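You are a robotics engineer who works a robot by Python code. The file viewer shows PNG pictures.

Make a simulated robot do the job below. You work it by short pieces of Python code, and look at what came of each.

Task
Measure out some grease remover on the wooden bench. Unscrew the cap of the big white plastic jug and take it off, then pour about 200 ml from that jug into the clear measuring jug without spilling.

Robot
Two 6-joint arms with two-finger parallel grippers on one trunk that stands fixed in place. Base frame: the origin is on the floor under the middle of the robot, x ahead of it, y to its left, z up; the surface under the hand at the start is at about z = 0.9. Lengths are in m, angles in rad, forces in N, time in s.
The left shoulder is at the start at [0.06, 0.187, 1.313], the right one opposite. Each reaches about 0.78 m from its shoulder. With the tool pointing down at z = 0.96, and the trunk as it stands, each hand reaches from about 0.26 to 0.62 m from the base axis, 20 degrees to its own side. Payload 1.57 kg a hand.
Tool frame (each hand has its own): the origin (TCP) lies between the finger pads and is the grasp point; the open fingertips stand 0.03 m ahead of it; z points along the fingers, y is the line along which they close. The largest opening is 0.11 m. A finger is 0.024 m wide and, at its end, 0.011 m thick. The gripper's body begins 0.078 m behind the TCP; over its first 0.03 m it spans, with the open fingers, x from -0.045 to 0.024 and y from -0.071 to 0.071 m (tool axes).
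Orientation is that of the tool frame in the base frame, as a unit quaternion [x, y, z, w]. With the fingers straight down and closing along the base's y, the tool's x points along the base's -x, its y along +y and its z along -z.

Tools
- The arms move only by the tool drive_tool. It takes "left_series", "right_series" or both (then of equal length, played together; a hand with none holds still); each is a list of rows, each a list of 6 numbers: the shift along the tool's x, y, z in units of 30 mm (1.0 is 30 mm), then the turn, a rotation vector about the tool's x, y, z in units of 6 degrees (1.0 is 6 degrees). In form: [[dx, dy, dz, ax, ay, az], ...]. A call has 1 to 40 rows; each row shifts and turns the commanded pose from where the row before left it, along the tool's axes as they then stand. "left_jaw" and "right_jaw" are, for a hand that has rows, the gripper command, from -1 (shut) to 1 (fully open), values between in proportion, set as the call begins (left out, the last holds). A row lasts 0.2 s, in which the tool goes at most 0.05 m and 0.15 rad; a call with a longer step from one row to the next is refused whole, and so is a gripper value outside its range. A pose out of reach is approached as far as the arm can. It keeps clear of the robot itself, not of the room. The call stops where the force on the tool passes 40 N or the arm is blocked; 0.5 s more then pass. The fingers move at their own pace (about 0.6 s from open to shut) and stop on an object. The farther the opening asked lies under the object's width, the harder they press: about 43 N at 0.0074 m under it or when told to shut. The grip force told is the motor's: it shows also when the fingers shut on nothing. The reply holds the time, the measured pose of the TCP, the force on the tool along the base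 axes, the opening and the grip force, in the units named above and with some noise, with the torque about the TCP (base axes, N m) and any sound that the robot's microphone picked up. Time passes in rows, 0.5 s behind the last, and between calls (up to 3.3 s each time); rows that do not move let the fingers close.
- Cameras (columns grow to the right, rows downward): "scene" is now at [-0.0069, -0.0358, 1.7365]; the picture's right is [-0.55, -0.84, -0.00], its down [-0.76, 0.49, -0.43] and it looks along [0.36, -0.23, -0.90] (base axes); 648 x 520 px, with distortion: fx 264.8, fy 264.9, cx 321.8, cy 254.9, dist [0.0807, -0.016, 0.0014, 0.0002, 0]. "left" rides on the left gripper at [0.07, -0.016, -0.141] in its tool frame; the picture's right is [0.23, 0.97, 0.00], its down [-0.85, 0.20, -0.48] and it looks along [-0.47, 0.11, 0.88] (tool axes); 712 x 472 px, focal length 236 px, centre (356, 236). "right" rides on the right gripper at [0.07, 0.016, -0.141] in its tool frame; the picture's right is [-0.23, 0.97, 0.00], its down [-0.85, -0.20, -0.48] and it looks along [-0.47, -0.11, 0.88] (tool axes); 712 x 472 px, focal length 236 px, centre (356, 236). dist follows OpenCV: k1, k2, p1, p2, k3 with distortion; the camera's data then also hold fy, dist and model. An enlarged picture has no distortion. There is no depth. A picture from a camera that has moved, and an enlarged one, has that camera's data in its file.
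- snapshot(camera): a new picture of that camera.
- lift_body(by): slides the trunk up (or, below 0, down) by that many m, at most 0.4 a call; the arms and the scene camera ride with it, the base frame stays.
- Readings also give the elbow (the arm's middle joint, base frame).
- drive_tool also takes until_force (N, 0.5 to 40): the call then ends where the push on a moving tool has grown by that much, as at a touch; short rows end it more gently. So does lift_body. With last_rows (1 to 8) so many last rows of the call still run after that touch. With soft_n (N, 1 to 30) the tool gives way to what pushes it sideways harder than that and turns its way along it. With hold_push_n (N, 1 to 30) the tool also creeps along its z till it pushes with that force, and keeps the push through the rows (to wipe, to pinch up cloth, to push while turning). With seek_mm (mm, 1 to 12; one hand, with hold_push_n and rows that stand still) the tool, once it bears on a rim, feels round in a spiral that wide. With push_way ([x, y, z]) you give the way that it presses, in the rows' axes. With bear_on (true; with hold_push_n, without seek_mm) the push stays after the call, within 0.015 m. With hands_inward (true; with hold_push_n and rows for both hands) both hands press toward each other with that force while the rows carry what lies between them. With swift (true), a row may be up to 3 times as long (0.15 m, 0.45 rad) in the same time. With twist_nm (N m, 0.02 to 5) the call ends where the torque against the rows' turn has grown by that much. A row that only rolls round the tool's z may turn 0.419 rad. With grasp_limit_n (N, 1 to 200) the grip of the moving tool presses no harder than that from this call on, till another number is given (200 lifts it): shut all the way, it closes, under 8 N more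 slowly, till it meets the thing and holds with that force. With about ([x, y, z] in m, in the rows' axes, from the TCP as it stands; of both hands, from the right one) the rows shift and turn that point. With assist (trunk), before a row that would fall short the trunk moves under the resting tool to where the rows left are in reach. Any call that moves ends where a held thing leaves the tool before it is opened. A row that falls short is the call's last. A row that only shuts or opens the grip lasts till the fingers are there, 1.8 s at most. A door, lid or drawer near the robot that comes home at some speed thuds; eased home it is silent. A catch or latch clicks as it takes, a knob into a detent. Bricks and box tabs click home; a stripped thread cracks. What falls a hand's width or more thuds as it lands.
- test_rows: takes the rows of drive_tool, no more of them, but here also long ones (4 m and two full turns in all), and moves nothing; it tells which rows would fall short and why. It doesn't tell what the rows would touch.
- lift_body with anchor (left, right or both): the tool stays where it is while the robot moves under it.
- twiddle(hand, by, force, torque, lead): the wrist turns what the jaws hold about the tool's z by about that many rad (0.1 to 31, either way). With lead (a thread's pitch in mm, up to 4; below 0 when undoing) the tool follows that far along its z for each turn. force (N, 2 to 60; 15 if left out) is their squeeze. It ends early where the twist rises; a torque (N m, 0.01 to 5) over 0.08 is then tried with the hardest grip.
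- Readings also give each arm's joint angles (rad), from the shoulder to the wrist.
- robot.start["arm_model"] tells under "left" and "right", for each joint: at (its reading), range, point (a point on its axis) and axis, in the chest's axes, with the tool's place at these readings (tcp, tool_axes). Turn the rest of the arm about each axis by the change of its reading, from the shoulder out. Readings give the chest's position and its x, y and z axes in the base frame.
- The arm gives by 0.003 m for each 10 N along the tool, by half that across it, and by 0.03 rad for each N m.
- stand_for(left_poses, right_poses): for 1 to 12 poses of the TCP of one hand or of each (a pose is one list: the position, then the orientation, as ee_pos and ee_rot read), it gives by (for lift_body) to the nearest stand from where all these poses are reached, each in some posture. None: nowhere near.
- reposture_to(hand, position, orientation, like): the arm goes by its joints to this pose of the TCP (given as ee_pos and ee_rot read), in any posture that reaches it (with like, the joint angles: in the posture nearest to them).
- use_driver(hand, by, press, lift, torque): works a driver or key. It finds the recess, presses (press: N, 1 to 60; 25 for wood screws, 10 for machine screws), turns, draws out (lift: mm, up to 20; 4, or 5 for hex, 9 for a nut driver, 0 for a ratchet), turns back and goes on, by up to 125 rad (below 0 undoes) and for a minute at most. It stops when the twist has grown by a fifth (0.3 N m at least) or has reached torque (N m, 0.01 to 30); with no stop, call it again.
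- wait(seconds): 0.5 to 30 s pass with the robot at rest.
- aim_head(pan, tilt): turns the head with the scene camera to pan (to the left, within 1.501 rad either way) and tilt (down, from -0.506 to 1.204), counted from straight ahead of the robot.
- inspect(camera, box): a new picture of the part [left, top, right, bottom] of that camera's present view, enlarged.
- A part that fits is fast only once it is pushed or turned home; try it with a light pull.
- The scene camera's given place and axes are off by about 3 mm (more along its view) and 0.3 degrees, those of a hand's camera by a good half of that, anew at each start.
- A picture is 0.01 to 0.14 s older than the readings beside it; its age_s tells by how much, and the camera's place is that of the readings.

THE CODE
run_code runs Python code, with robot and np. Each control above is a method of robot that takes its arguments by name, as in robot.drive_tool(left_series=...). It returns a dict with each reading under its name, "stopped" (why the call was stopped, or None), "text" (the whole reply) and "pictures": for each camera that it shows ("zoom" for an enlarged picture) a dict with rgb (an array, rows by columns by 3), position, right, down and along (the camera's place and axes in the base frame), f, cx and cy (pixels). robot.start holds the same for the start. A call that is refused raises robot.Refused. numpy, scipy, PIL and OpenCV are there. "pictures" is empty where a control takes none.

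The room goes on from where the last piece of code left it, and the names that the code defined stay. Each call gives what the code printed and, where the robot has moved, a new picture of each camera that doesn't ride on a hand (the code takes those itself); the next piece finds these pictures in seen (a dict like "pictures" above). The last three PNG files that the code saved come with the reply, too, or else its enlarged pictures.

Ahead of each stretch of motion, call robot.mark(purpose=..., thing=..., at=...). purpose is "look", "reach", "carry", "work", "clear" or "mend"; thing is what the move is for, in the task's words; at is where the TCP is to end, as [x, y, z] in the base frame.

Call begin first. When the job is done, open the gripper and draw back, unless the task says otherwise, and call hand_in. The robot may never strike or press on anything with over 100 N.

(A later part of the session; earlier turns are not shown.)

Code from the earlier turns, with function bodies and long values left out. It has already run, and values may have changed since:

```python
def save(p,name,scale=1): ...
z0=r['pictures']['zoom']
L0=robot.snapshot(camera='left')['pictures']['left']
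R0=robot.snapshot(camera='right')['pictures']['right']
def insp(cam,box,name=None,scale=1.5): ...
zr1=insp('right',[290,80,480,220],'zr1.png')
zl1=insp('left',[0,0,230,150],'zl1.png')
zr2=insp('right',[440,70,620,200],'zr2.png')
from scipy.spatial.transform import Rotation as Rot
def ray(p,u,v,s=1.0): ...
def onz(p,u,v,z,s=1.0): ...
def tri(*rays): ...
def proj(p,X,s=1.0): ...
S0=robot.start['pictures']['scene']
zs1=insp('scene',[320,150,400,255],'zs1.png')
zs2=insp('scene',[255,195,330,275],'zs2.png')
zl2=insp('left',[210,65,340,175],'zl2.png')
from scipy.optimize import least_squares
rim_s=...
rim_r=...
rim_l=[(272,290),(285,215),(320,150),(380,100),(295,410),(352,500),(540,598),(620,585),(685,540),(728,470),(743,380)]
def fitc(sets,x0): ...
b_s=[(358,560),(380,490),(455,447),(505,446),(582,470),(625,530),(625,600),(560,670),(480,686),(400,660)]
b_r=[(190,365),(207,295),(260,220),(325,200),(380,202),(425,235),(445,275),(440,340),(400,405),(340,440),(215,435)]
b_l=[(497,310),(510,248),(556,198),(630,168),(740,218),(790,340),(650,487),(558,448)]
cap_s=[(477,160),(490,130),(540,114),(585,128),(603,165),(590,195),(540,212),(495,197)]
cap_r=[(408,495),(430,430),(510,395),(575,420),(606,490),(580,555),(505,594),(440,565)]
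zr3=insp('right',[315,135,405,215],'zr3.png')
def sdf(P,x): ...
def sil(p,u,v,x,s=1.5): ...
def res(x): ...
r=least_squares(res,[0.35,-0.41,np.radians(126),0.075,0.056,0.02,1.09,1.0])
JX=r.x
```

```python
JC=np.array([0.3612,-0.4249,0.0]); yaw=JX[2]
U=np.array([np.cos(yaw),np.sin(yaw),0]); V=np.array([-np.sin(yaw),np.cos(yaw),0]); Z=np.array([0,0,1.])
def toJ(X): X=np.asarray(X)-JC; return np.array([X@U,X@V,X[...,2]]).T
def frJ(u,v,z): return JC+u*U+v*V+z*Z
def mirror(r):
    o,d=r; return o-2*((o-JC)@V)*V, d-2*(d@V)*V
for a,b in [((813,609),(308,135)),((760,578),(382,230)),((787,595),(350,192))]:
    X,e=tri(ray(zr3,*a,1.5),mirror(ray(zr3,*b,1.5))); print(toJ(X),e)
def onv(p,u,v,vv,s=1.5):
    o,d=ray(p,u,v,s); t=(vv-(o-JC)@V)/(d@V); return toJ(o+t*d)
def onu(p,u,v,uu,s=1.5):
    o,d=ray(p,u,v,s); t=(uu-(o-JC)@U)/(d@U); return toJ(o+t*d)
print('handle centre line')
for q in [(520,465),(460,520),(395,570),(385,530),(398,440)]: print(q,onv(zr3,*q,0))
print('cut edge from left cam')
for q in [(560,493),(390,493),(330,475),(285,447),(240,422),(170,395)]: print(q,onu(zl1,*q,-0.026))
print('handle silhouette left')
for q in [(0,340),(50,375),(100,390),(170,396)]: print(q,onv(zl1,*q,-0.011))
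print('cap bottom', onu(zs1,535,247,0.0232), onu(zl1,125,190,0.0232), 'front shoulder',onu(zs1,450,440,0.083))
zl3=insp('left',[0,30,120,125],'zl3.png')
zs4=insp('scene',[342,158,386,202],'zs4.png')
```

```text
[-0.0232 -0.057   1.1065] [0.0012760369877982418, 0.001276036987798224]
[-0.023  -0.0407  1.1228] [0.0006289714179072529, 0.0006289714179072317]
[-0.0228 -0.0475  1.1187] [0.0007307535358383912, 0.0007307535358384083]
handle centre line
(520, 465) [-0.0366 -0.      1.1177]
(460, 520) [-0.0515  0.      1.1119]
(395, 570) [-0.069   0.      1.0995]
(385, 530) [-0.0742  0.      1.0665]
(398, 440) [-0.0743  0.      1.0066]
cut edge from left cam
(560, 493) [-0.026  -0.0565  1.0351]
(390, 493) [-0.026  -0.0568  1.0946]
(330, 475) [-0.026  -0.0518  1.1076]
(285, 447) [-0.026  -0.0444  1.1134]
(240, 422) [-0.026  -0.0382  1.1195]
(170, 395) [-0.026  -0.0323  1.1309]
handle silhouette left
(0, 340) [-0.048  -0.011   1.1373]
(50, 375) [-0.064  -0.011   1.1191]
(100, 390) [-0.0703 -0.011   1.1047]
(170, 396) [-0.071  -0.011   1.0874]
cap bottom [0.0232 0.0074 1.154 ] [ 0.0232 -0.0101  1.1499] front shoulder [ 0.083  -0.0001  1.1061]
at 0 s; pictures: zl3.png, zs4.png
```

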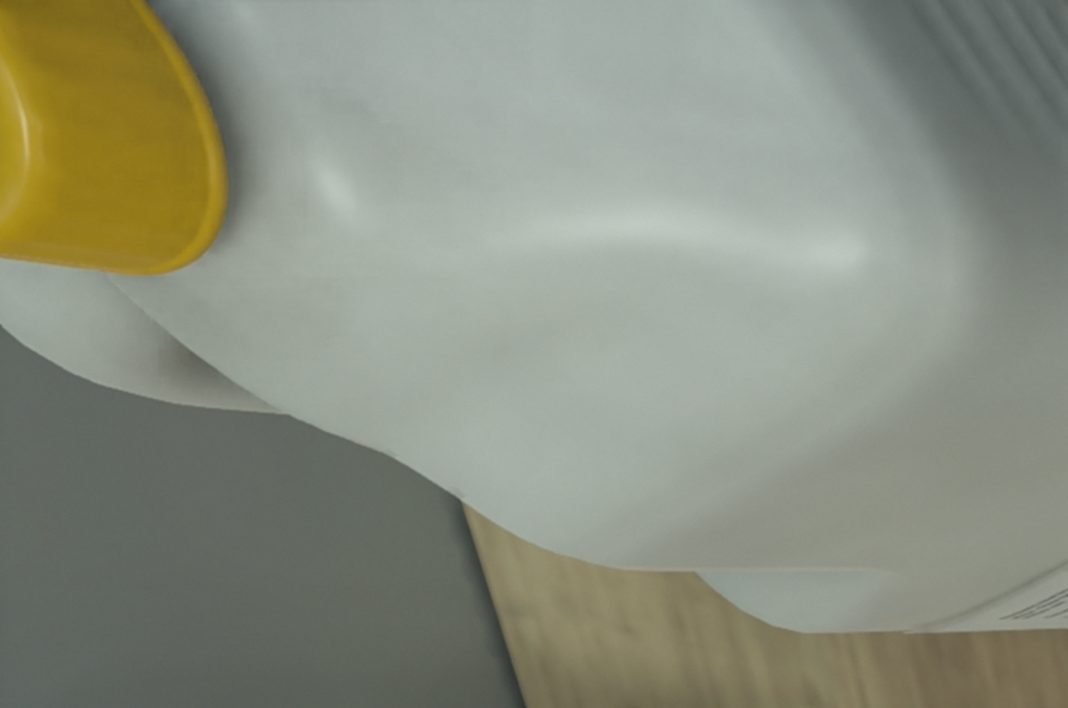

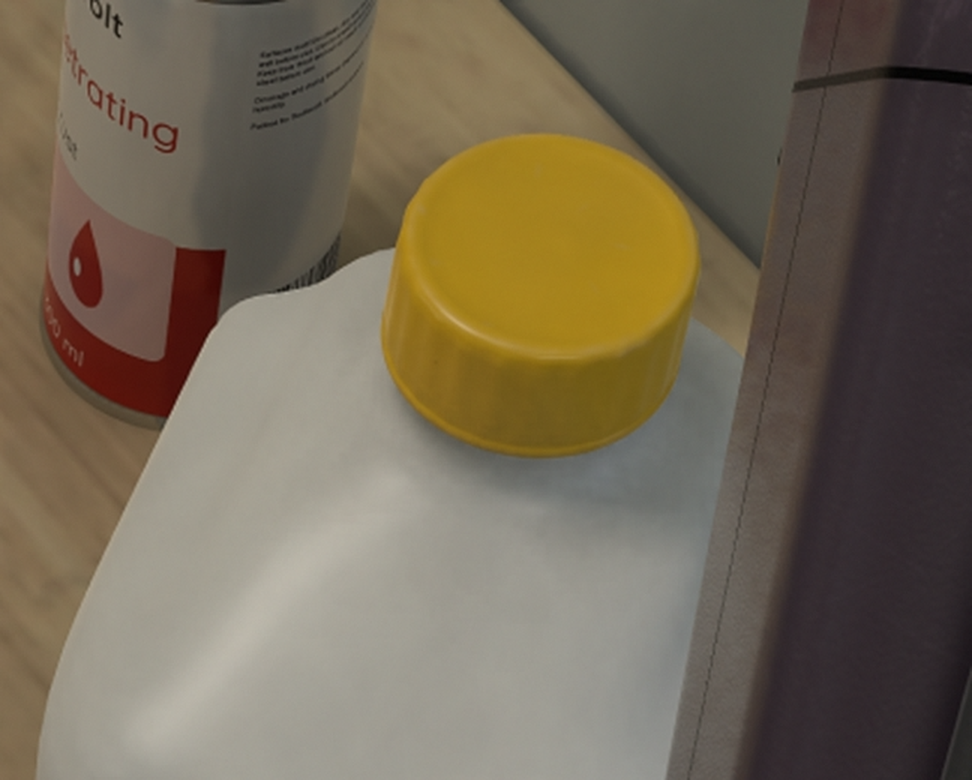

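```python
AM=robot.start['arm_model']
CH=np.array(robot.start['chest position']); CA=np.array(robot.start['chest axes']).T
def fk(side,q,dz=0.0):
    m=AM[side]; R=np.eye(3); t=np.zeros(3); pts=[]
    for i in range(7):
        p=np.array(m['point'][i]); a=np.array(m['axis'][i]); pts.append(R@p+t)
        if np.linalg.norm(a)<0.5: continue
        Ri=Rot.from_rotvec(a/np.linalg.norm(a)*(q[i]-m['at'][i])).as_matrix()
        t=t+R@(p-Ri@p); R=R@Ri
    P=R@np.array(m['tcp'])+t; T=R@np.array(m['tool_axes']).T
    off=CH+np.array([0,0,dz])
    return CA@P+off, CA@T, np.array(pts)@CA.T+off
idx=[0,1,3,4,5,6]
def ik(side,P,T,q0,dz=0.0):
    rg=np.array(AM[side]['range'])[idx]
    def full(x): q=np.zeros(7); q[idx]=x; return q
    def f(x):
        p,t,_=fk(side,full(x),dz); return np.r_[p-P,0.2*Rot.from_matrix(t@T.T).as_rotvec()]
    r=least_squares(f,np.clip(np.array(q0)[idx],rg[:,0]+1e-3,rg[:,1]-1e-3),bounds=(rg[:,0],rg[:,1]))
    return full(r.x),np.linalg.norm(r.fun)
for s in ('left','right'): print(fk(s,AM[s]['at'])[0], robot.start[s+'_ee_pos'])
def frame(z,x):
    z=np.array(z,float); z/=np.linalg.norm(z); x=np.array(x,float); x=x-(x@z)*z; x/=np.linalg.norm(x)
    return np.stack([x,np.cross(z,x),z],1)
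d2r=np.radians
MC=np.array([0.388,-0.1707,0])
def jugR(psi,th):
    return Rot.from_euler('z',psi).as_matrix()@Rot.from_euler('y',th).as_matrix()
G=np.array([-0.074,0,0.16]); LIP=np.array([0.019,0,0.268])
for dz in (0,-0.15):
  for p in (20,30,40):
    Tj=frame([0,-np.cos(d2r(p)),-np.sin(d2r(p))],[0,0,1])
    T=jugR(yaw,0)@Tj; P=frJ(-0.074,0,1.06)
    best=None
    for q5 in (-2,2):
        q,e=ik('right',P,T,[1.1,0.9,0,1,q5,1.4,0],dz)
        if best is None or e<best[1]: best=(q,e)
    q,e=best
    print('dz',dz,'p',p,'grasp',q,round(e,4),'wrist',fk('right',q,dz)[2][5])
    qq,e=ik('right',P-0.05*T[:,2],T,q,dz); print('    pre',qq,round(e,4),'wrist',fk('right',qq,dz)[2][5])
    for psi in (110,125,140):
        qq=q
        for th in (60,100):
            RJ=jugR(d2r(psi),d2r(th)); lip=MC+[0,0,1.08+(100-th)*0.002]-0.015*np.array([np.cos(d2r(psi)),np.sin(d2r(psi)),0])
            qq,e=ik('right',lip+RJ@(G-LIP),RJ@Tj,qq,dz)
            print('    psi',psi,'th',th,qq,round(e,4),'wrist',fk('right',qq,dz)[2][5])
```

```text
[ 0.4062 -0.0223  1.3349] [0.4077, -0.0235, 1.3348]
[ 0.3532 -0.4513  1.3055] [0.3544, -0.4527, 1.3052]
dz 0 p 20 grasp [1.2208 1.3917 0.     1.1469 1.1577 1.4288 0.5856] 0.0 wrist [ 0.2177 -0.6173  1.1431]
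    pre [1.317  1.3825 0.     1.0748 1.0759 1.5164 0.6336] 0.0 wrist [ 0.1794 -0.6445  1.1602]
    psi 110 th 60 [ 0.7853  0.8457  0.      2.5656  2.3201  1.5851 -1.2714] 0.0027 wrist [ 0.2031 -0.3302  1.2265]
    psi 110 th 100 [ 0.7111  1.1365  0.      2.5656  2.2458  2.0071 -2.168 ] 0.0186 wrist [ 0.188  -0.2975  1.1724]
    psi 125 th 60 [ 0.7692  0.8347  0.      2.3317  2.0711  1.4107 -1.0957] 0.0 wrist [ 0.2486 -0.3697  1.2281]
    psi 125 th 100 [ 0.7134  1.0686  0.      2.4582  2.1079  1.838  -2.0643] 0.0 wrist [ 0.2143 -0.3208  1.1759]
    psi 140 th 60 [ 0.7133  0.8838  0.      2.0666  1.8246  1.3473 -0.8858] 0.0 wrist [ 0.3048 -0.399   1.2281]
    psi 140 th 100 [ 0.7166  1.0381  0.      2.2362  1.887   1.6721 -1.8613] 0.0 wrist [ 0.2591 -0.3606  1.1759]
dz 0 p 30 grasp [1.1826 1.2588 0.     1.277  1.085  1.2666 0.6205] 0.0 wrist [ 0.2323 -0.6069  1.1815]
    pre [1.2735 1.2193 0.     1.2382 1.0015 1.3532 0.6619] 0.0 wrist [ 0.197  -0.632   1.2065]
    psi 110 th 60 [ 0.6863  0.8017  0.      2.5656  2.5193  1.5208 -1.2247] 0.0245 wrist [ 0.2193 -0.3177  1.2354]
    psi 110 th 100 [ 0.6503  1.1003  0.      2.5656  2.4086  2.0071 -2.0739] 0.046 wrist [ 0.1984 -0.2926  1.1786]
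    psi 125 th 60 [ 0.6667  0.7454  0.      2.4691  2.3405  1.3685 -1.1612] 0.0 wrist [ 0.2442 -0.3322  1.2473]
    psi 125 th 100 [ 0.5922  1.1047  0.      2.5401  2.3439  2.0071 -2.0772] 0.0069 wrist [ 0.2088 -0.2874  1.1754]
    psi 140 th 60 [ 0.6531  0.7814  0.      2.2342  2.0478  1.2583 -0.9915] 0.0 wrist [ 0.2909 -0.3639  1.2473]
    psi 140 th 100 [ 0.6402  1.0764  0.      2.3633  2.1037  1.8154 -1.979 ] 0.0 wrist [ 0.2416 -0.3226  1.1693]
dz 0 p 40 grasp [1.1297 1.1451 0.     1.3729 1.0007 1.1109 0.6968] 0.0 wrist [ 0.2521 -0.5929  1.2162]
    pre [1.2125 1.0809 0.     1.3557 0.919  1.1994 0.7375] 0.0 wrist [ 0.2209 -0.615   1.2483]
    psi 110 th 60 [ 0.491   0.6794  0.      2.5656  2.8623  1.3208 -1.159 ] 0.0398 wrist [ 0.2484 -0.2882  1.261 ]
    psi 110 th 100 [ 0.4127  1.0396  0.      2.5656  2.8623  2.0071 -1.8379] 0.0678 wrist [ 0.2264 -0.2604  1.1893]
    psi 125 th 60 [ 0.5168  0.6622  0.      2.5642  2.6549  1.3182 -1.1962] 0.0 wrist [ 0.2469 -0.2936  1.2647]
    psi 125 th 100 [ 0.4895  1.0523  0.      2.5656  2.5816  2.0071 -1.9575] 0.0315 wrist [ 0.2189 -0.2721  1.187 ]
    psi 140 th 60 [ 0.5551  0.6897  0.      2.3676  2.3201  1.1854 -1.0892] 0.0 wrist [ 0.2835 -0.3259  1.2647]
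    psi 140 th 100 [ 0.5097  1.1259  0.      2.4556  2.363   2.0071 -2.011 ] 0.0012 wrist [ 0.2314 -0.2833  1.1643]
dz -0.15 p 20 grasp [1.2208 0.9736 0.     1.3776 1.1399 1.5058 0.7575] 0.0 wrist [ 0.2177 -0.6173  1.1431]
    pre [1.317  0.9827 0.     1.2754 1.0747 1.6113 0.8086] 0.0 wrist [ 0.1794 -0.6445  1.1602]
    psi 110 th 60 [ 0.7943  0.1137  0.      2.5656  2.1531  1.1029 -0.6807] 0.0076 wrist [ 0.2063 -0.336   1.2331]
    psi 110 th 100 [ 0.8028  0.3491  0.      2.5656  2.137   1.4936 -1.554 ] 0.0545 wrist [ 0.2124 -0.3448  1.1828]
    psi 125 th 60 [ 0.7692  0.2676  0.      2.3554  1.9277  1.1797 -0.5827] 0.0 wrist [ 0.2486 -0.3697  1.2281]
    psi 125 th 100 [ 0.738   0.3768  0.      2.5656  2.0994  1.5281 -1.5653] 0.0109 wrist [ 0.2226 -0.335   1.1767]
    psi 140 th 60 [ 0.7133  0.4186  0.      2.0879  1.7034  1.2606 -0.434 ] 0.0 wrist [ 0.3048 -0.399   1.2281]
    psi 140 th 100 [ 0.7166  0.4532  0.      2.3812  1.9     1.5306 -1.4442] 0.0 wrist [ 0.2591 -0.3606  1.1759]
dz -0.15 p 30 grasp [1.1826 0.8754 0.     1.4081 1.0304 1.391  0.8468] 0.0 wrist [ 0.2323 -0.6069  1.1815]
    pre [1.2736 0.8657 0.     1.3141 0.9686 1.5075 0.8954] 0.0 wrist [ 0.197  -0.632   1.2065]
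    psi 110 th 60 [ 0.635  -0.0354  0.      2.5656  2.3512  0.7847 -0.657 ] 0.0159 wrist [ 0.2177 -0.3035  1.2632]
    psi 110 th 100 [ 0.686   0.4925  0.      2.5656  2.3815  1.6581 -1.6935] 0.0781 wrist [ 0.2301 -0.3264  1.1514]
    psi 125 th 60 [ 0.6666  0.1324  0.      2.4456  2.1182  0.9682 -0.6164] 0.0 wrist [ 0.2442 -0.3322  1.2473]
    psi 125 th 100 [ 0.6734  0.4149  0.      2.5656  2.2589  1.5615 -1.6084] 0.0353 wrist [ 0.232  -0.3245  1.1684]
    psi 140 th 60 [ 0.6531  0.2833  0.      2.2136  1.8332  1.0661 -0.4642] 0.0 wrist [ 0.2909 -0.3639  1.2473]
    psi 140 th 100 [ 0.6402  0.4202  0.      2.539   2.1521  1.5578 -1.5695] 0.0 wrist [ 0.2416 -0.3226  1.1692]
dz -0.15 p 40 grasp [1.1297 0.7916 0.     1.4223 0.9035 1.2885 0.9624] 0.0 wrist [ 0.2521 -0.5929  1.2162]
    pre [1.2125 0.766  0.     1.332  0.8478 1.4157 1.0081] 0.0 wrist [ 0.2209 -0.6151  1.2483]
    psi 110 th 60 [ 0.4079 -0.1305  0.      2.5656  2.8623  0.501  -0.9556] 0.0141 wrist [ 0.2301 -0.2611  1.2812]
    psi 110 th 100 [ 0.3796 -0.0159  0.      2.5656  2.8623  0.8464 -1.5456] 0.0958 wrist [ 0.2436 -0.2608  1.2594]
    psi 125 th 60 [ 0.5168  0.0196  0.      2.4923  2.3882  0.7234 -0.7148] 0.0 wrist [ 0.2469 -0.2936  1.2646]
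    psi 125 th 100 [ 0.531   0.531   0.      2.5656  2.5373  1.7124 -1.702 ] 0.0567 wrist [ 0.2489 -0.2983  1.143 ]
    psi 140 th 60 [ 0.5551  0.1607  0.      2.3048  2.0044  0.8446 -0.5112] 0.0 wrist [ 0.2835 -0.3259  1.2646]
    psi 140 th 100 [ 0.5593  0.4481  0.      2.5656  2.3456  1.6015 -1.6203] 0.0189 wrist [ 0.2465 -0.3041  1.1611]
at 0 s; pictures: none, as the robot has not moved
```

```python
def pose(r,side): return np.array(r[side+'_ee_pos']),Rot.from_quat(r[side+'_ee_rot']).as_matrix()
PL,TL=pose(robot.start,'left'); PR,TR=pose(robot.start,'right')
def ontool(p,u,v,P,T,ax,val,s=1.5):
    o,d=ray(p,u,v,s); o=T.T@(o-P); d=T.T@d; return o+d*(val-o[ax])/d[ax]
for q in [(237,430),(845,527),(30,615),(995,706),(195,418)]: print(q,ontool(L0,*q,PL,TL,0,0.024))
for q in [(403,270),(420,271),(360,290),(275,357),(330,367),(645,320),(660,322),(690,355),(785,452),(740,442)]: print(q,ontool(L0,*q,PL,TL,0,0.012))
zs5=insp('scene',[60,0,280,220],'zs5.png')
zs6=insp('scene',[330,0,520,160],'zs6.png')
zl4=insp('left',[150,160,310,270],'zl4.png')
```

```text
(237, 430) [ 0.024  -0.0529 -0.0973]
(845, 527) [ 0.024   0.0597 -0.0959]
(30, 615) [ 0.024  -0.053  -0.1238]
(995, 706) [ 0.024   0.0595 -0.1222]
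(195, 418) [ 0.024  -0.06   -0.0963]
(403, 270) [ 0.012  -0.0667  0.029 ]
(420, 271) [ 0.012  -0.0597  0.033 ]
(360, 290) [ 0.012  -0.0725 -0.0053]
(275, 357) [ 0.012  -0.0714 -0.0598]
(330, 367) [ 0.012  -0.0574 -0.0595]
(645, 320) [0.012  0.0601 0.0358]
(660, 322) [0.012  0.0696 0.0381]
(690, 355) [0.012  0.0723 0.0016]
(785, 452) [ 0.012   0.0796 -0.0584]
(740, 442) [ 0.012   0.0646 -0.0577]
at 0 s; pictures: zs5.png, zs6.png, zl4.png
```

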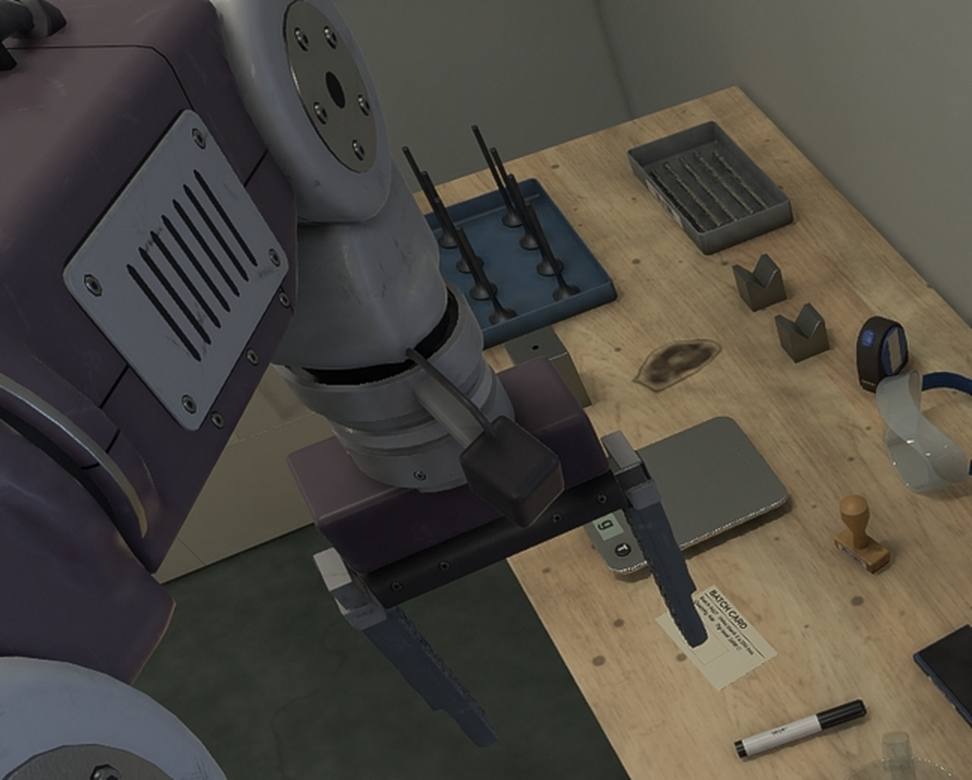

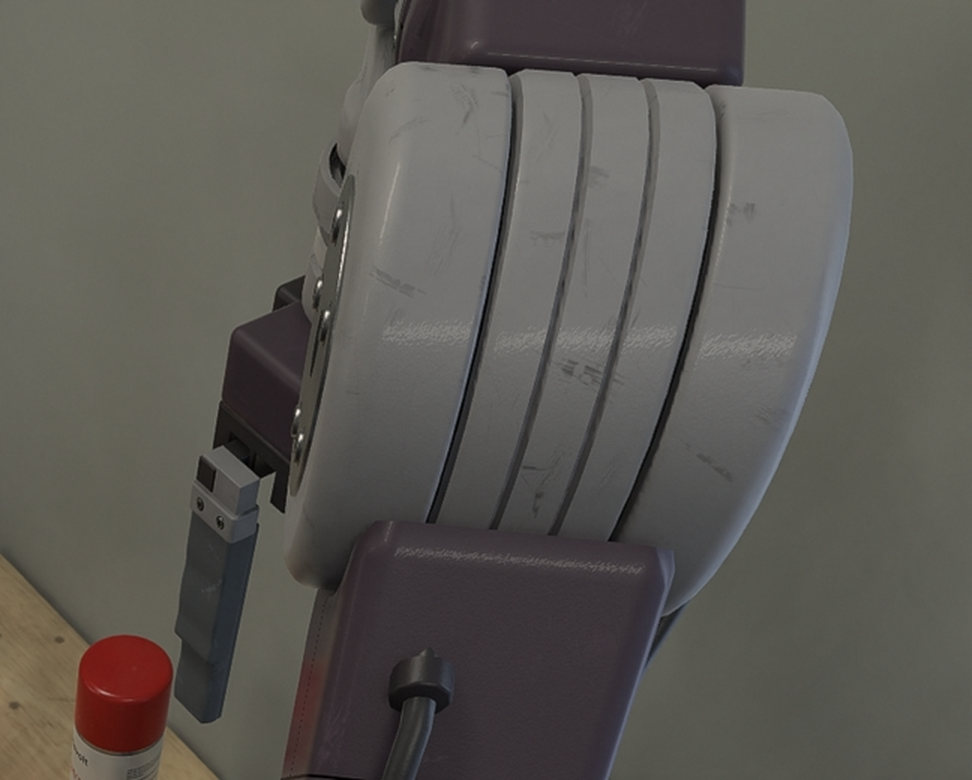

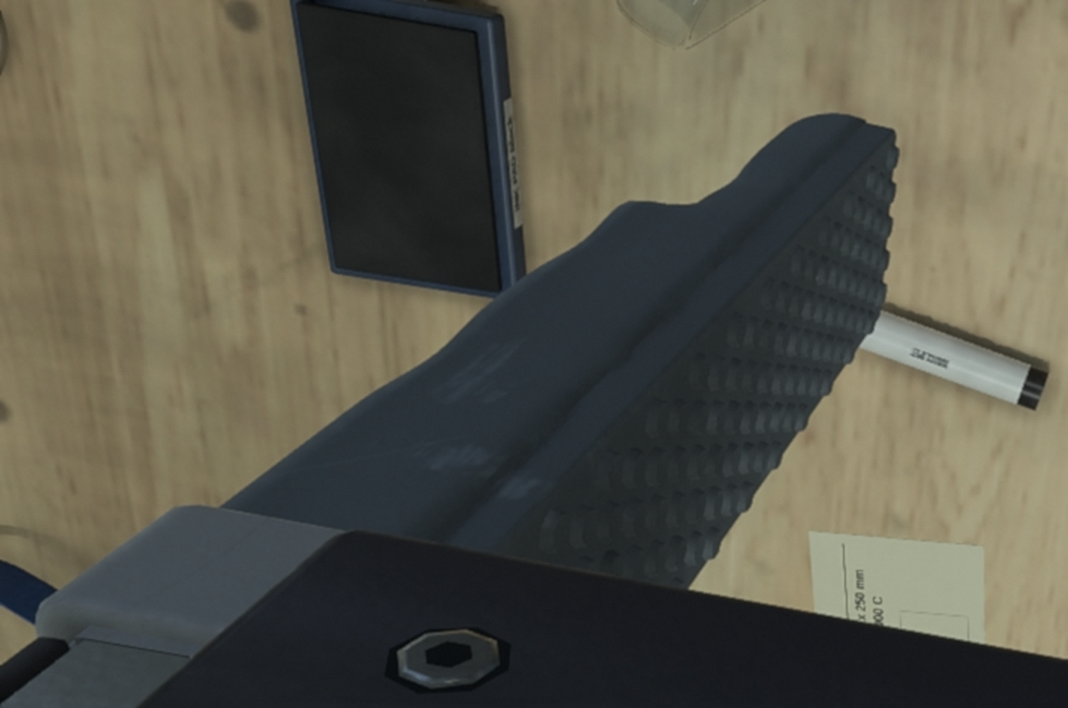

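```python
def rows_from(poses):
    out=[]
    for (P0,T0),(P1,T1) in zip(poses[:-1],poses[1:]):
        out.append([float(x) for x in np.r_[T0.T@(P1-P0)/0.03, Rot.from_matrix(T0.T@T1).as_rotvec()/d2r(6)]])
    return out
def ease(n,a=0.25):
    t=(np.arange(n)+0.5)/n; v=np.minimum(1,np.minimum(t,1-t)/a); return np.r_[0,np.cumsum(v)/v.sum()]
def bez(pts,s):
    pts=[np.array(p,float) for p in pts]
    while len(pts)>1: pts=[a*(1-s)+b*s for a,b in zip(pts[:-1],pts[1:])]
    return pts[0]
def slerp(T0,T1,s): return T0@Rot.from_rotvec(s*Rot.from_matrix(T0.T@T1).as_rotvec()).as_matrix()
def Rz(a): return Rot.from_euler('z',a).as_matrix()
def tdir(az,p): # tool pointing to azimuth az, pitched down p, camera on top
    az,p=d2r(az),d2r(p); h=np.array([np.cos(az),np.sin(az),0])
    return frame(h*np.cos(p)-Z*np.sin(p),h*np.sin(p)+Z*np.cos(p))
def sim(side,poses,q,show=1,dz=0):
    q=np.array(q,float); qs=[]
    for i,(P,T) in enumerate(poses):
        q,e=ik(side,P,T,q,dz); qs.append(q)
        if show and (i%show==0 or i==len(poses)-1): print(i,P,q[idx].round(2),round(e,4),'wrist',(P-0.243*T[:,2]).round(3))
    return qs
def mx(rows): r=np.array(rows); return np.linalg.norm(r[:,:3],axis=1).max()*0.03, np.linalg.norm(r[:,3:],axis=1).max()*d2r(6)
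def brief(r,sides=('left','right')):
    print('t',r['t'],'stopped',r['stopped'],'chest',r['chest position'])
    for s in sides: print(' ',s,*[r[s+'_'+k] for k in ('ee_pos','ee_rot','force','ft_torque','finger_gap','finger_force','joint angles')])
PSI=103.0
U2=np.array([np.cos(d2r(PSI)),np.sin(d2r(PSI)),0]); V2=np.cross(Z,U2)
TLh=tdir(PSI-180,18)
PLh=JC+0.003*U2+1.116*Z-0.03*TLh[:,2]+0.012*TLh[:,0]
PLpre=PLh-0.06*TLh[:,2]+0.012*Z
n=28; ss=ease(n,0.2)
pl=[(bez([PL,(0.36,-0.2,1.27),PLpre-0.04*TLh[:,2]+0.01*Z,PLpre],s),slerp(TL,TLh,s)) for s in ss]
qs=sim('left',pl+[(PLh,TLh)],robot.start['left_joint angles'],3)
Tdown=tdir(180,90)
PRpre=np.array([0.3613,-0.4249,1.215])
pr=[(bez([PR,PRpre+0.04*Z,PRpre],s),slerp(TR,Tdown,s)@Rz(s*d2r(175))) for s in ss]
sim('right',pr,robot.start['right_joint angles'],7)
rl,rr=rows_from(pl),rows_from(pr); print(mx(rl),mx(rr))
print(robot.test_rows(left_series=rl,right_series=rr)['text'])
```

```text
0 [ 0.4077 -0.0235  1.3348] [-0.55  0.45  1.17 -0.    1.53  0.55] 0.0 wrist [ 0.408 -0.024  1.578]
3 [ 0.4027 -0.0422  1.3278] [-0.56  0.48  1.15  0.05  1.52  0.61] 0.0 wrist [ 0.411 -0.033  1.57 ]
6 [ 0.3885 -0.095   1.3062] [-0.6   0.54  1.15  0.2   1.45  0.79] 0.0 wrist [ 0.415 -0.054  1.544]
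9 [ 0.3732 -0.1538  1.2789] [-0.63  0.59  1.23  0.4   1.28  0.95] 0.0 wrist [ 0.415 -0.072  1.504]
12 [ 0.3606 -0.2051  1.2521] [-0.66  0.62  1.36  0.63  1.06  1.02] 0.0 wrist [ 0.406 -0.082  1.456]
15 [ 0.3509 -0.2489  1.2269] [-0.7   0.66  1.5   0.95  0.85  0.96] 0.0 wrist [ 0.39  -0.088  1.405]
18 [ 0.3443 -0.2852  1.2044] [-0.74  0.72  1.64  1.41  0.71  0.74] 0.0 wrist [ 0.366 -0.094  1.352]
21 [ 0.3409 -0.3141  1.1855] [-0.81  0.8   1.74  1.97  0.7   0.44] 0.0 wrist [ 0.337 -0.101  1.302]
24 [ 0.3409 -0.3343  1.1722] [-0.88  0.88  1.79  2.43  0.81  0.25] 0.0 wrist [ 0.306 -0.111  1.261]
27 [ 0.342  -0.3417  1.1675] [-0.92  0.92  1.8   2.6   0.88  0.22] 0.0 wrist [ 0.291 -0.117  1.243]
29 [ 0.3549 -0.3978  1.1367] [-0.98  1.12  1.46  2.62  0.75  0.28] 0.0 wrist [ 0.303 -0.173  1.212]
0 [ 0.3544 -0.4527  1.3052] [ 0.73  0.4   1.36  0.    1.38 -0.74] 0.0 wrist [ 0.355 -0.453  1.548]
7 [ 0.3567 -0.4432  1.2867] [ 0.71  0.39  1.45  0.    1.3  -0.14] 0.0 wrist [ 0.357 -0.444  1.53 ]
14 [ 0.3596 -0.4318  1.2575] [0.69 0.39 1.56 0.   1.19 0.84] 0.0 wrist [ 0.36  -0.432  1.501]
21 [ 0.3611 -0.4259  1.2304] [0.67 0.41 1.64 0.   1.09 1.81] 0.0 wrist [ 0.361 -0.426  1.473]
28 [ 0.3613 -0.4249  1.215 ] [0.67 0.43 1.68 0.   1.03 2.39] 0.0 wrist [ 0.361 -0.425  1.458]
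(np.float64(0.023388773625789047), np.float64(0.09306428583882903)) (np.float64(0.004822307856311182), np.float64(0.1362693787902785))
every row is in reach
at 0 s; pictures: scene
```

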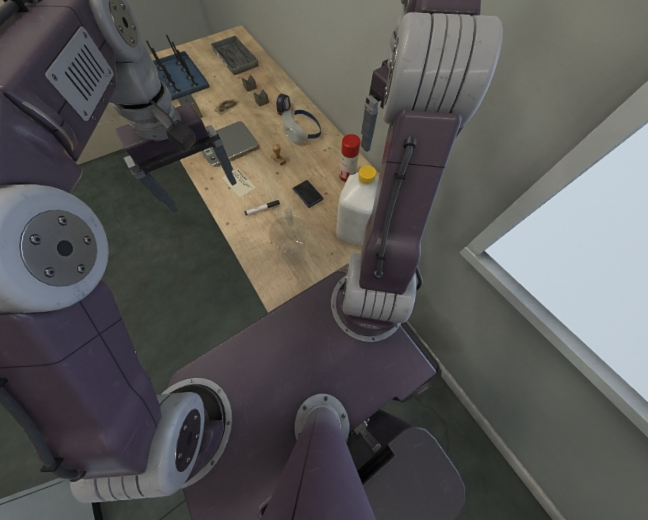

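```python
robot.mark(purpose='reach',thing='cap of the big white plastic jug (left hand: the jug)',at=[0.3613,-0.4249,1.182])
r=robot.drive_tool(left_series=rl,right_series=rr,left_jaw=1.0,right_jaw=0.3); brief(r); last=r
def snap(c,name=None,scale=1.5):
    p=robot.snapshot(camera=c)['pictures'][c]
    if name: save(p,name,scale)
    return p
L1=snap('left','l1.png'); R1=snap('right','r1.png')
def zoomat(cam,X,half,name,base=None):
    p=base if base is not None else snap(cam)
    u,v=proj(p,X)[0]; H,W=p['rgb'].shape[:2]; hw=half*W/H
    u=np.clip(u,hw,W-hw); v=np.clip(v,half,H-half)
    return insp(cam,[int(u-hw),int(v-half),int(u+hw),int(v+half)],name)
zr5=zoomat('right',JC+1.15*Z,70,'zr5.png',R1)
```

```text
t 6.8 stopped None chest [0.002, -0.0021, 1.3125]
  left [0.3392, -0.3406, 1.1682] [0.633, -0.503, 0.461, 0.367] [1.4, 0.4, -0.2] [0.0, 0.01, -0.02] 0.1101 0.1 [-0.925, 0.916, 0.0, 1.819, 2.62, 0.899, 0.209]
  right [0.3589, -0.4235, 1.214] [0.999, 0.045, 0.0, -0.001] [-0.2, -0.1, 0.1] [0.0, 0.01, 0.04] 0.0719 0.0 [0.665, 0.417, 0.0, 1.696, 0.0, 1.026, 2.388]
at 7 s; pictures: scene, l1.png, r1.png, zr5.png
```

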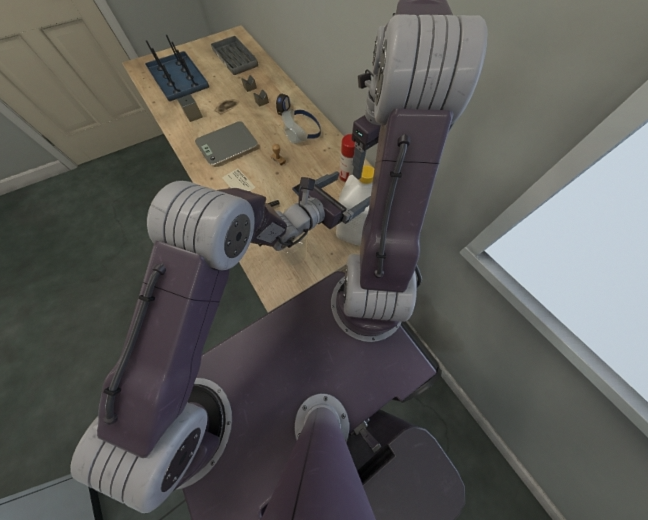

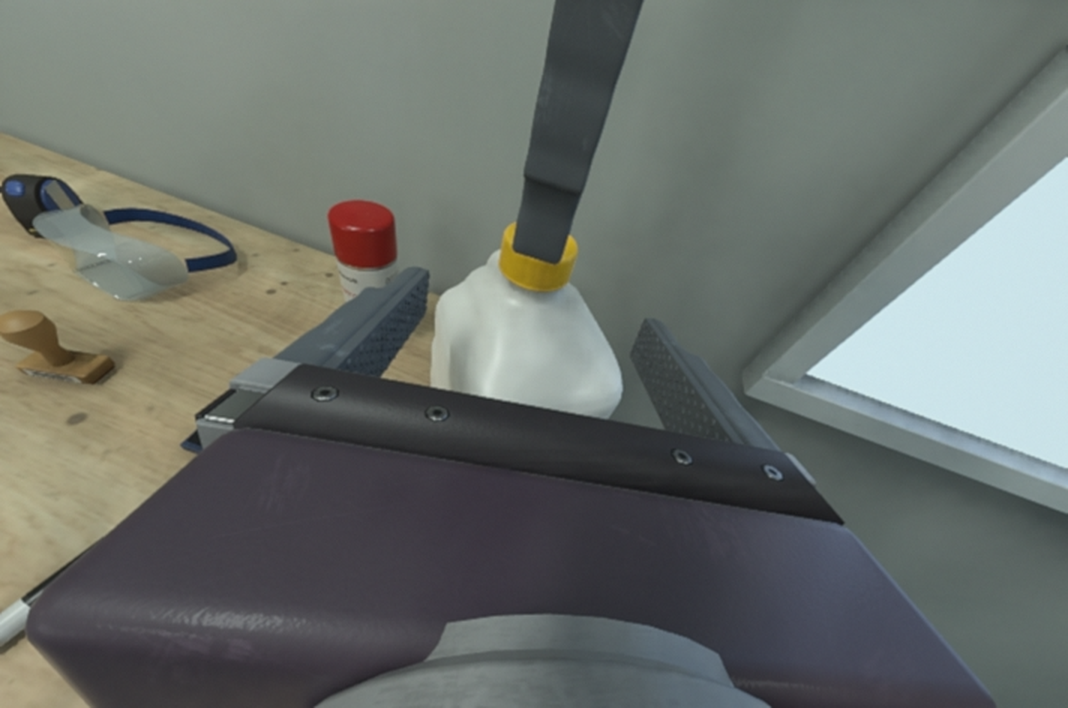

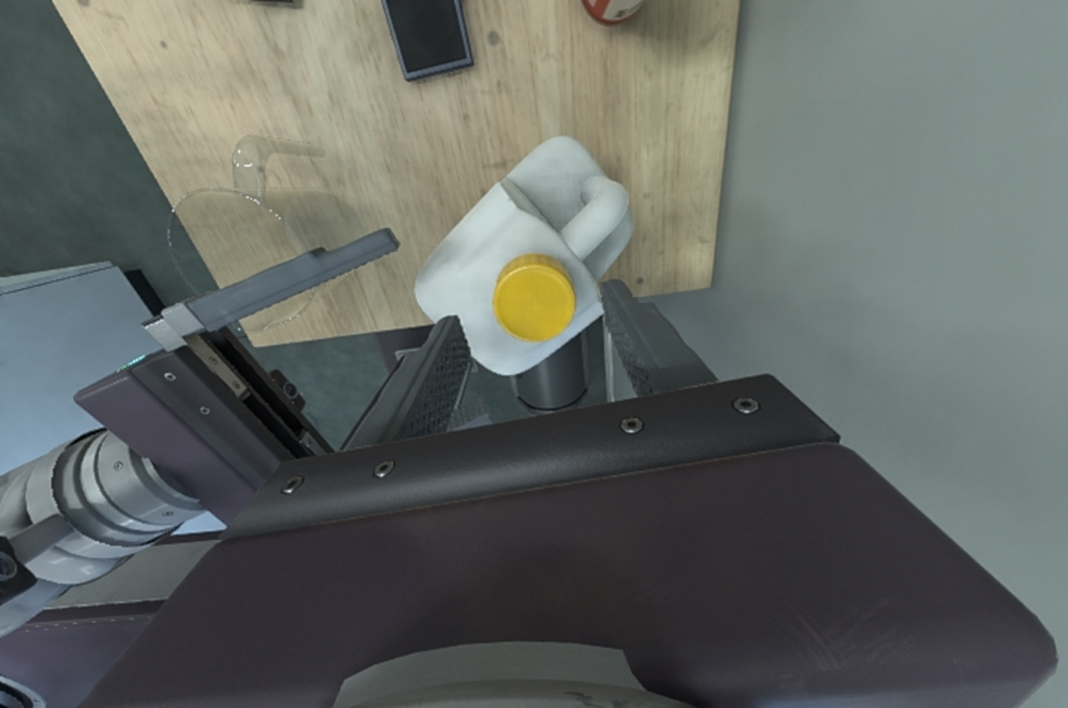

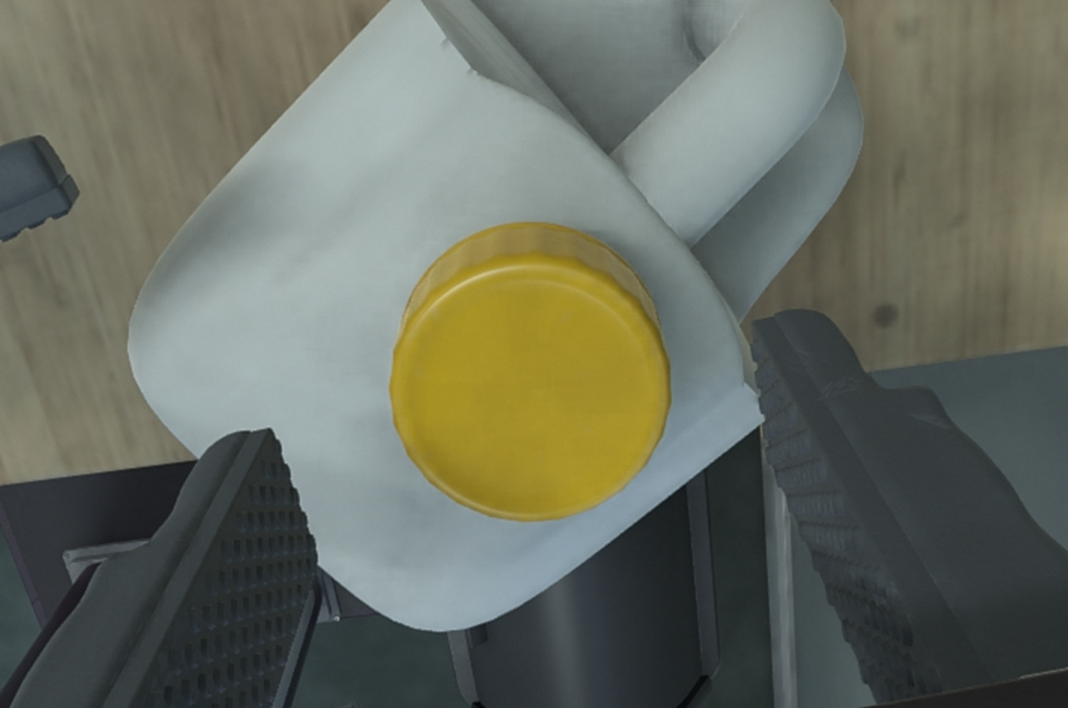

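```python
for i in range(3):
    s=robot.snapshot(camera='right'); print(s['text'][:300].replace('\n',' | '), s['pictures']['right']['position'])
print(fk('right',r['right_joint angles'])[0],fk('left',r['left_joint angles'])[0])
cap_r5=[(391,385),(405,330),(460,270),(530,254),(600,272),(655,330),(670,390),(650,460),(600,505),(530,521),(460,500),(410,450)]
print('cap',fitc([(zr1,cap_r,1.5),(zr5,cap_r5,1.5)],[0.36,-0.42,1.17,0.02]))
print('cap',fitc([(zs1,cap_s,1.5),(zr1,cap_r,1.5),(zr5,cap_r5,1.5)],[0.36,-0.42,1.17,0.02]))
P,T=pose(r,'right')
print('tips',ontool(zr5,272,428,P,T,2,0.03),ontool(zr5,752,322,P,T,2,0.03))
zr6=insp('right',[320,85,440,190],'zr6.png')
zl5=insp('left',[275,140,430,285],'zl5.png')
```

```text
taken [ 0.4313 -0.4337  1.357 ]
taken [ 0.4313 -0.4337  1.357 ]
taken [ 0.4313 -0.4337  1.357 ]
[ 0.3594 -0.422   1.2168] [ 0.3393 -0.3399  1.1693]
cap (array([ 0.3615, -0.4244,  1.1703,  0.0231]), np.float64(0.0005439582115656457))
cap (array([ 0.3617, -0.4245,  1.1715,  0.0232]), np.float64(0.0006449159263576491))
tips [ 0.0115 -0.0387  0.03  ] [0.0112 0.0365 0.03  ]
at 7 s; pictures: zr6.png, zl5.png
```

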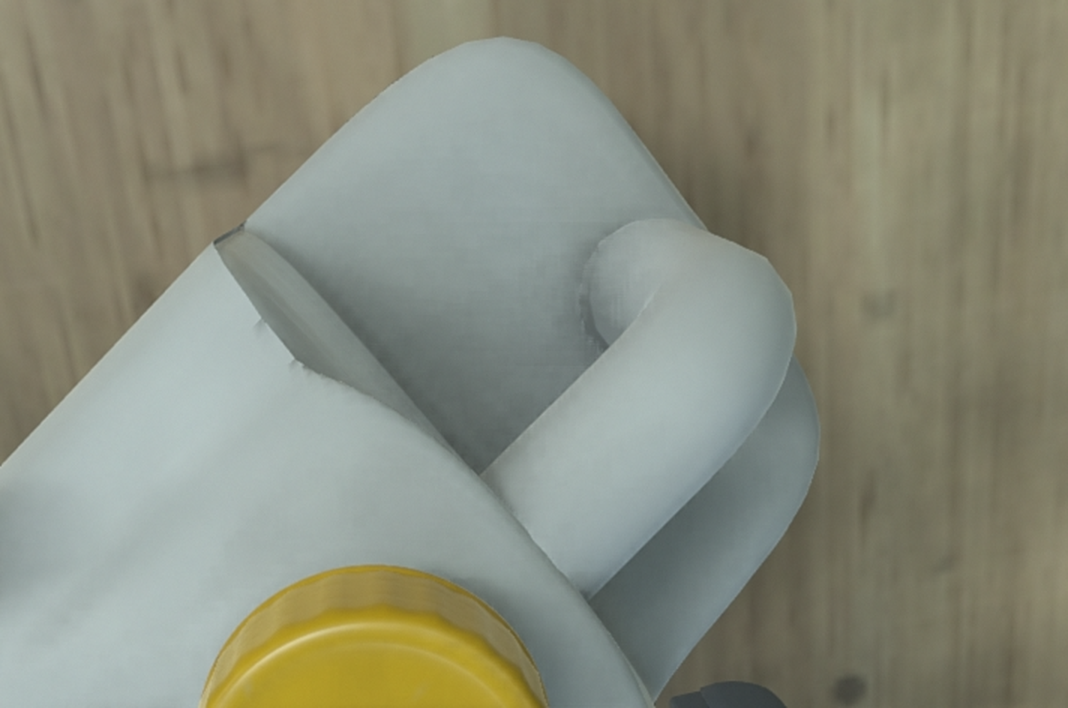

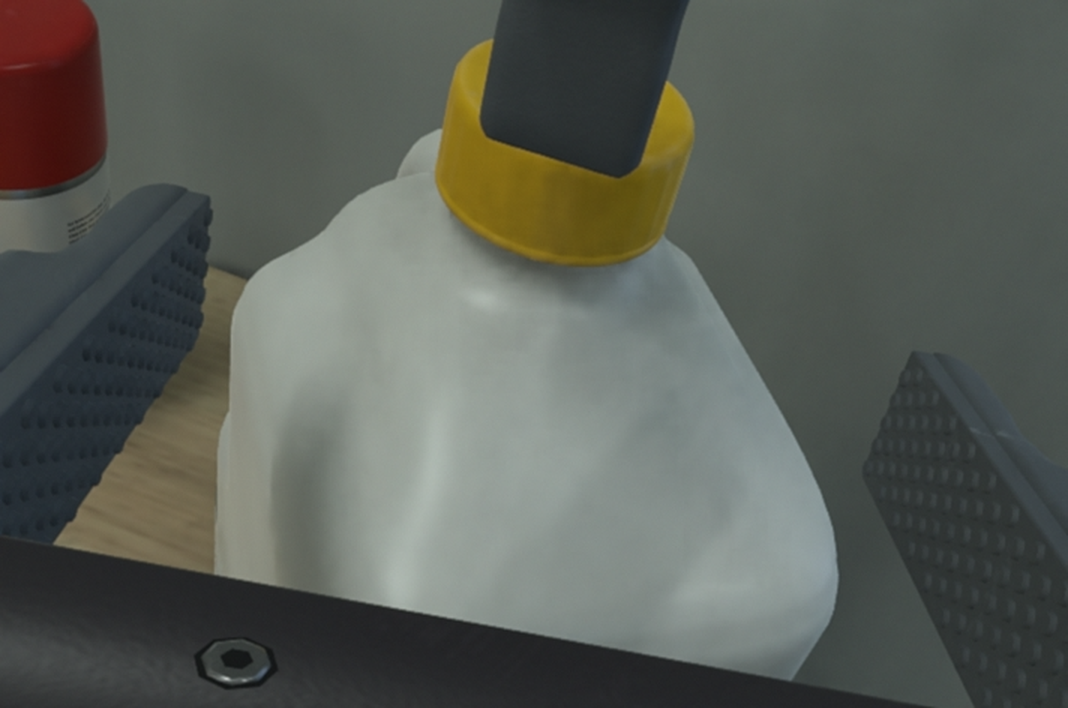

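```python
JC=np.array([0.3616,-0.4245,0])
def line(side,P1,T1=None,n=6,ctrl=(),a=0.3,r0=None):
    P0,T0=pose(r0 or last,side); T1=T0 if T1 is None else T1
    return [(bez([P0,*ctrl,P1],s),slerp(T0,T1,s)) for s in ease(n,a)]
r=robot.drive_tool(right_series=rows_from(line('right',JC+1.182*Z,n=5))); brief(r); last=r
print('cut bottom',onv(zr6,245,224,-0.058),'cut top',onv(zr6,213,243,-0.058), onu(zr6,440,430,-0.023),'handle foot',onv(zr6,655,290,0))
```

```text
t 8.3 stopped None chest [0.0022, -0.0023, 1.3125]
  left [0.3393, -0.3408, 1.1682] [0.633, -0.503, 0.461, 0.367] [-0.2, 0.2, -0.1] [-0.01, -0.03, 0.01] 0.1101 0.1 [-0.925, 0.916, 0.0, 1.819, 2.62, 0.899, 0.209]
  right [0.364, -0.4245, 1.1835] [0.999, 0.045, 0.0, -0.002] [-0.2, -0.7, 0.6] [-0.03, 0.0, 0.01] 0.0719 0.1 [0.661, 0.48, 0.0, 1.733, 0.0, 0.929, 2.393]
cut bottom [-0.0257 -0.058   1.0755] cut top [-0.0256 -0.058   1.1315] [-0.023  -0.0059  1.0156] handle foot [-0.0694  0.      1.0387]
at 8 s; pictures: scene
```

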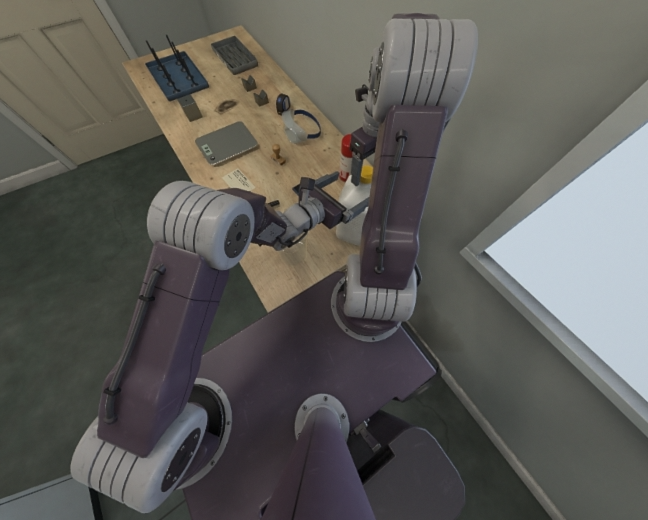

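```python
CMD={'left':pl[-1],'right':(np.array([0.364,-0.4259,1.183]),pr[-1][1])}
def line(side,P1,T1=None,n=6,ctrl=(),a=0.3):
    P0,T0=CMD[side]; T1=T0 if T1 is None else T1
    return [(bez([P0,*ctrl,P1],s),slerp(T0,T1,s)) for s in ease(n,a)]
def go(left=None,right=None,show=True,**kw):
    global last
    if left is not None and right is not None:
        n=max(len(left),len(right)); left=left+[left[-1]]*(n-len(left)); right=right+[right[-1]]*(n-len(right))
    if left is not None: kw['left_series']=rows_from(left)
    if right is not None: kw['right_series']=rows_from(right)
    r=robot.drive_tool(**kw); last=r
    for s,p in (('left',left),('right',right)):
        if p is not None: CMD[s]=p[-1] if r['stopped'] is None else pose(r,s)
    if show:
        brief(r)
        ex=[l for l in r['text'].split('\n') if not l.startswith(('left_','right_','t:','trunk','chest','head'))]
        if ex: print(ex)
    return r
p=line('right',[0.3614,-0.4248,1.182],n=1); p+= [p[-1]]*3
r=go(right=p,right_jaw=-1)
zr7=zoomat('right',JC+1.15*Z,80,'zr7.png'); zl6=insp('left',[275,120,430,265],'zl6.png')
```

```text
t 9.3 stopped None chest [0.001, -0.0031, 1.312]
  left [0.3397, -0.3407, 1.1682] [0.632, -0.502, 0.461, 0.368] [0.1, 0.2, -0.2] [-0.02, 0.03, 0.01] 0.1101 0.0 [-0.925, 0.916, 0.0, 1.819, 2.62, 0.899, 0.209]
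  right [0.3612, -0.4251, 1.1817] [0.999, 0.045, 0.001, -0.002] [1.0, -0.7, -0.2] [0.03, -0.02, 0.04] 0.0466 43.4 [0.665, 0.473, 0.0, 1.749, 0.002, 0.918, 2.386]
["right joints allow a turn about the tool's z of: [0.524, -5.411]"]
at 9 s; pictures: scene, zr7.png, zl6.png
```

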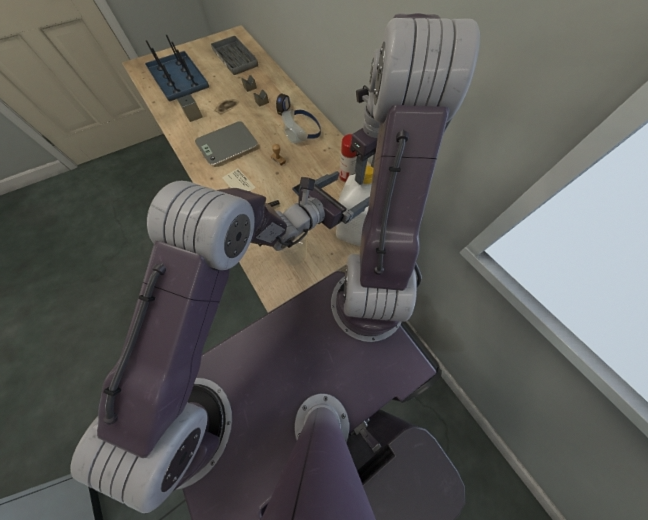

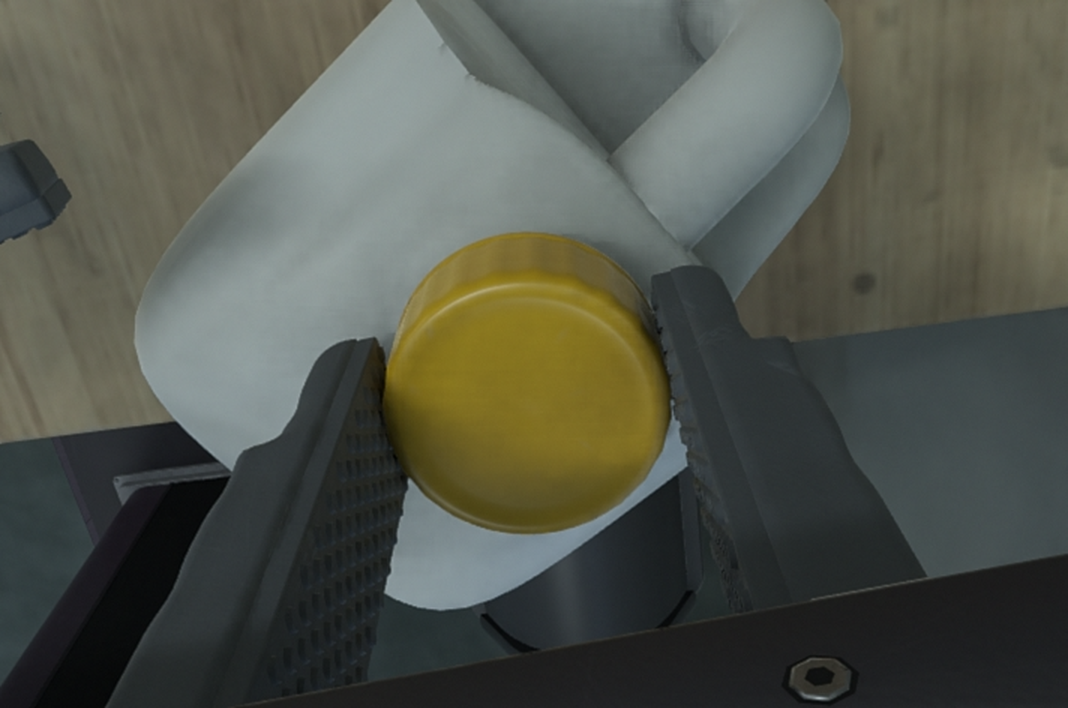

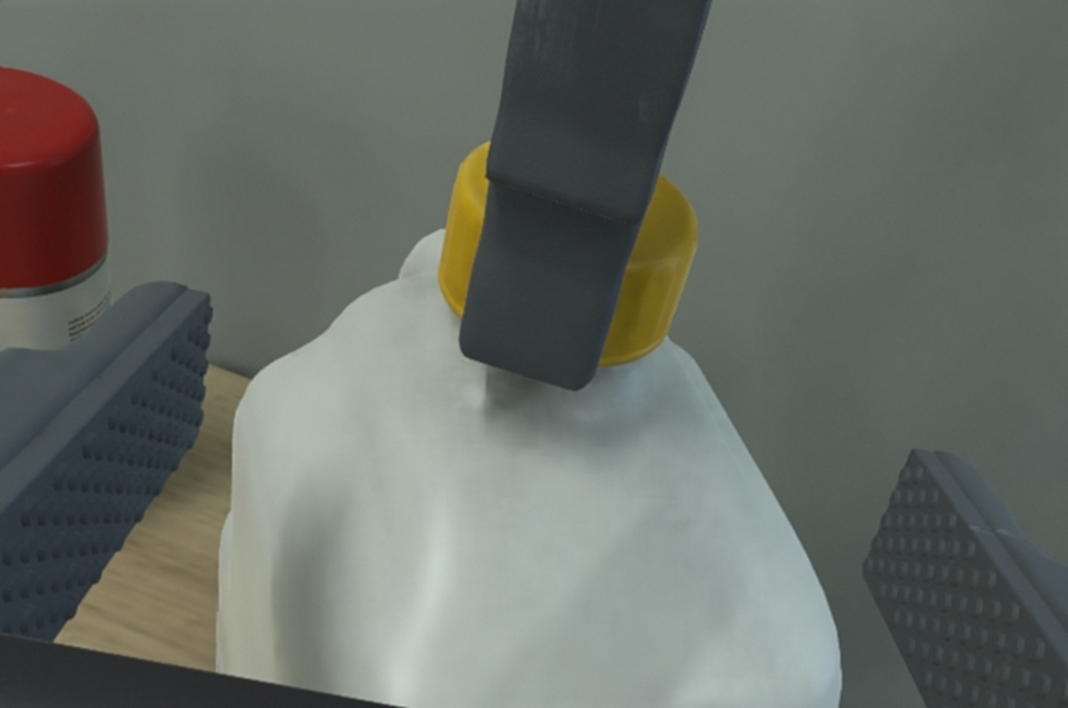

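```python
robot.mark(purpose='work',thing='big white plastic jug (square it to the holding hand)',at=[0.3614,-0.4248,1.182])
P0,T0=CMD['right']
r=go(right=[(P0,T0@Rz(s*d2r(24))) for s in ease(6,0.3)],twist_nm=1.5)
R2=snap('right','r2.png'); zr8=insp('right',[230,90,490,280],'zr8.png'); zl7=insp('left',[265,130,450,285],'zl7.png')
```

```text
t 10.8 stopped None chest [0.0005, -0.0022, 1.3132]
  left [0.3392, -0.3405, 1.1683] [0.632, -0.503, 0.461, 0.368] [0.8, 0.1, -0.3] [-0.04, 0.0, 0.0] 0.1101 0.0 [-0.925, 0.916, 0.0, 1.817, 2.62, 0.899, 0.209]
  right [0.3604, -0.423, 1.1832] [0.986, -0.164, 0.001, 0.0] [-0.4, 1.6, 3.7] [-0.01, -0.06, 0.11] 0.0466 43.4 [0.665, 0.473, 0.0, 1.751, 0.003, 0.916, 2.801]
["right joints allow a turn about the tool's z of: [0.175, -5.76]"]
at 11 s; pictures: scene, r2.png, zr8.png, zl7.png
```

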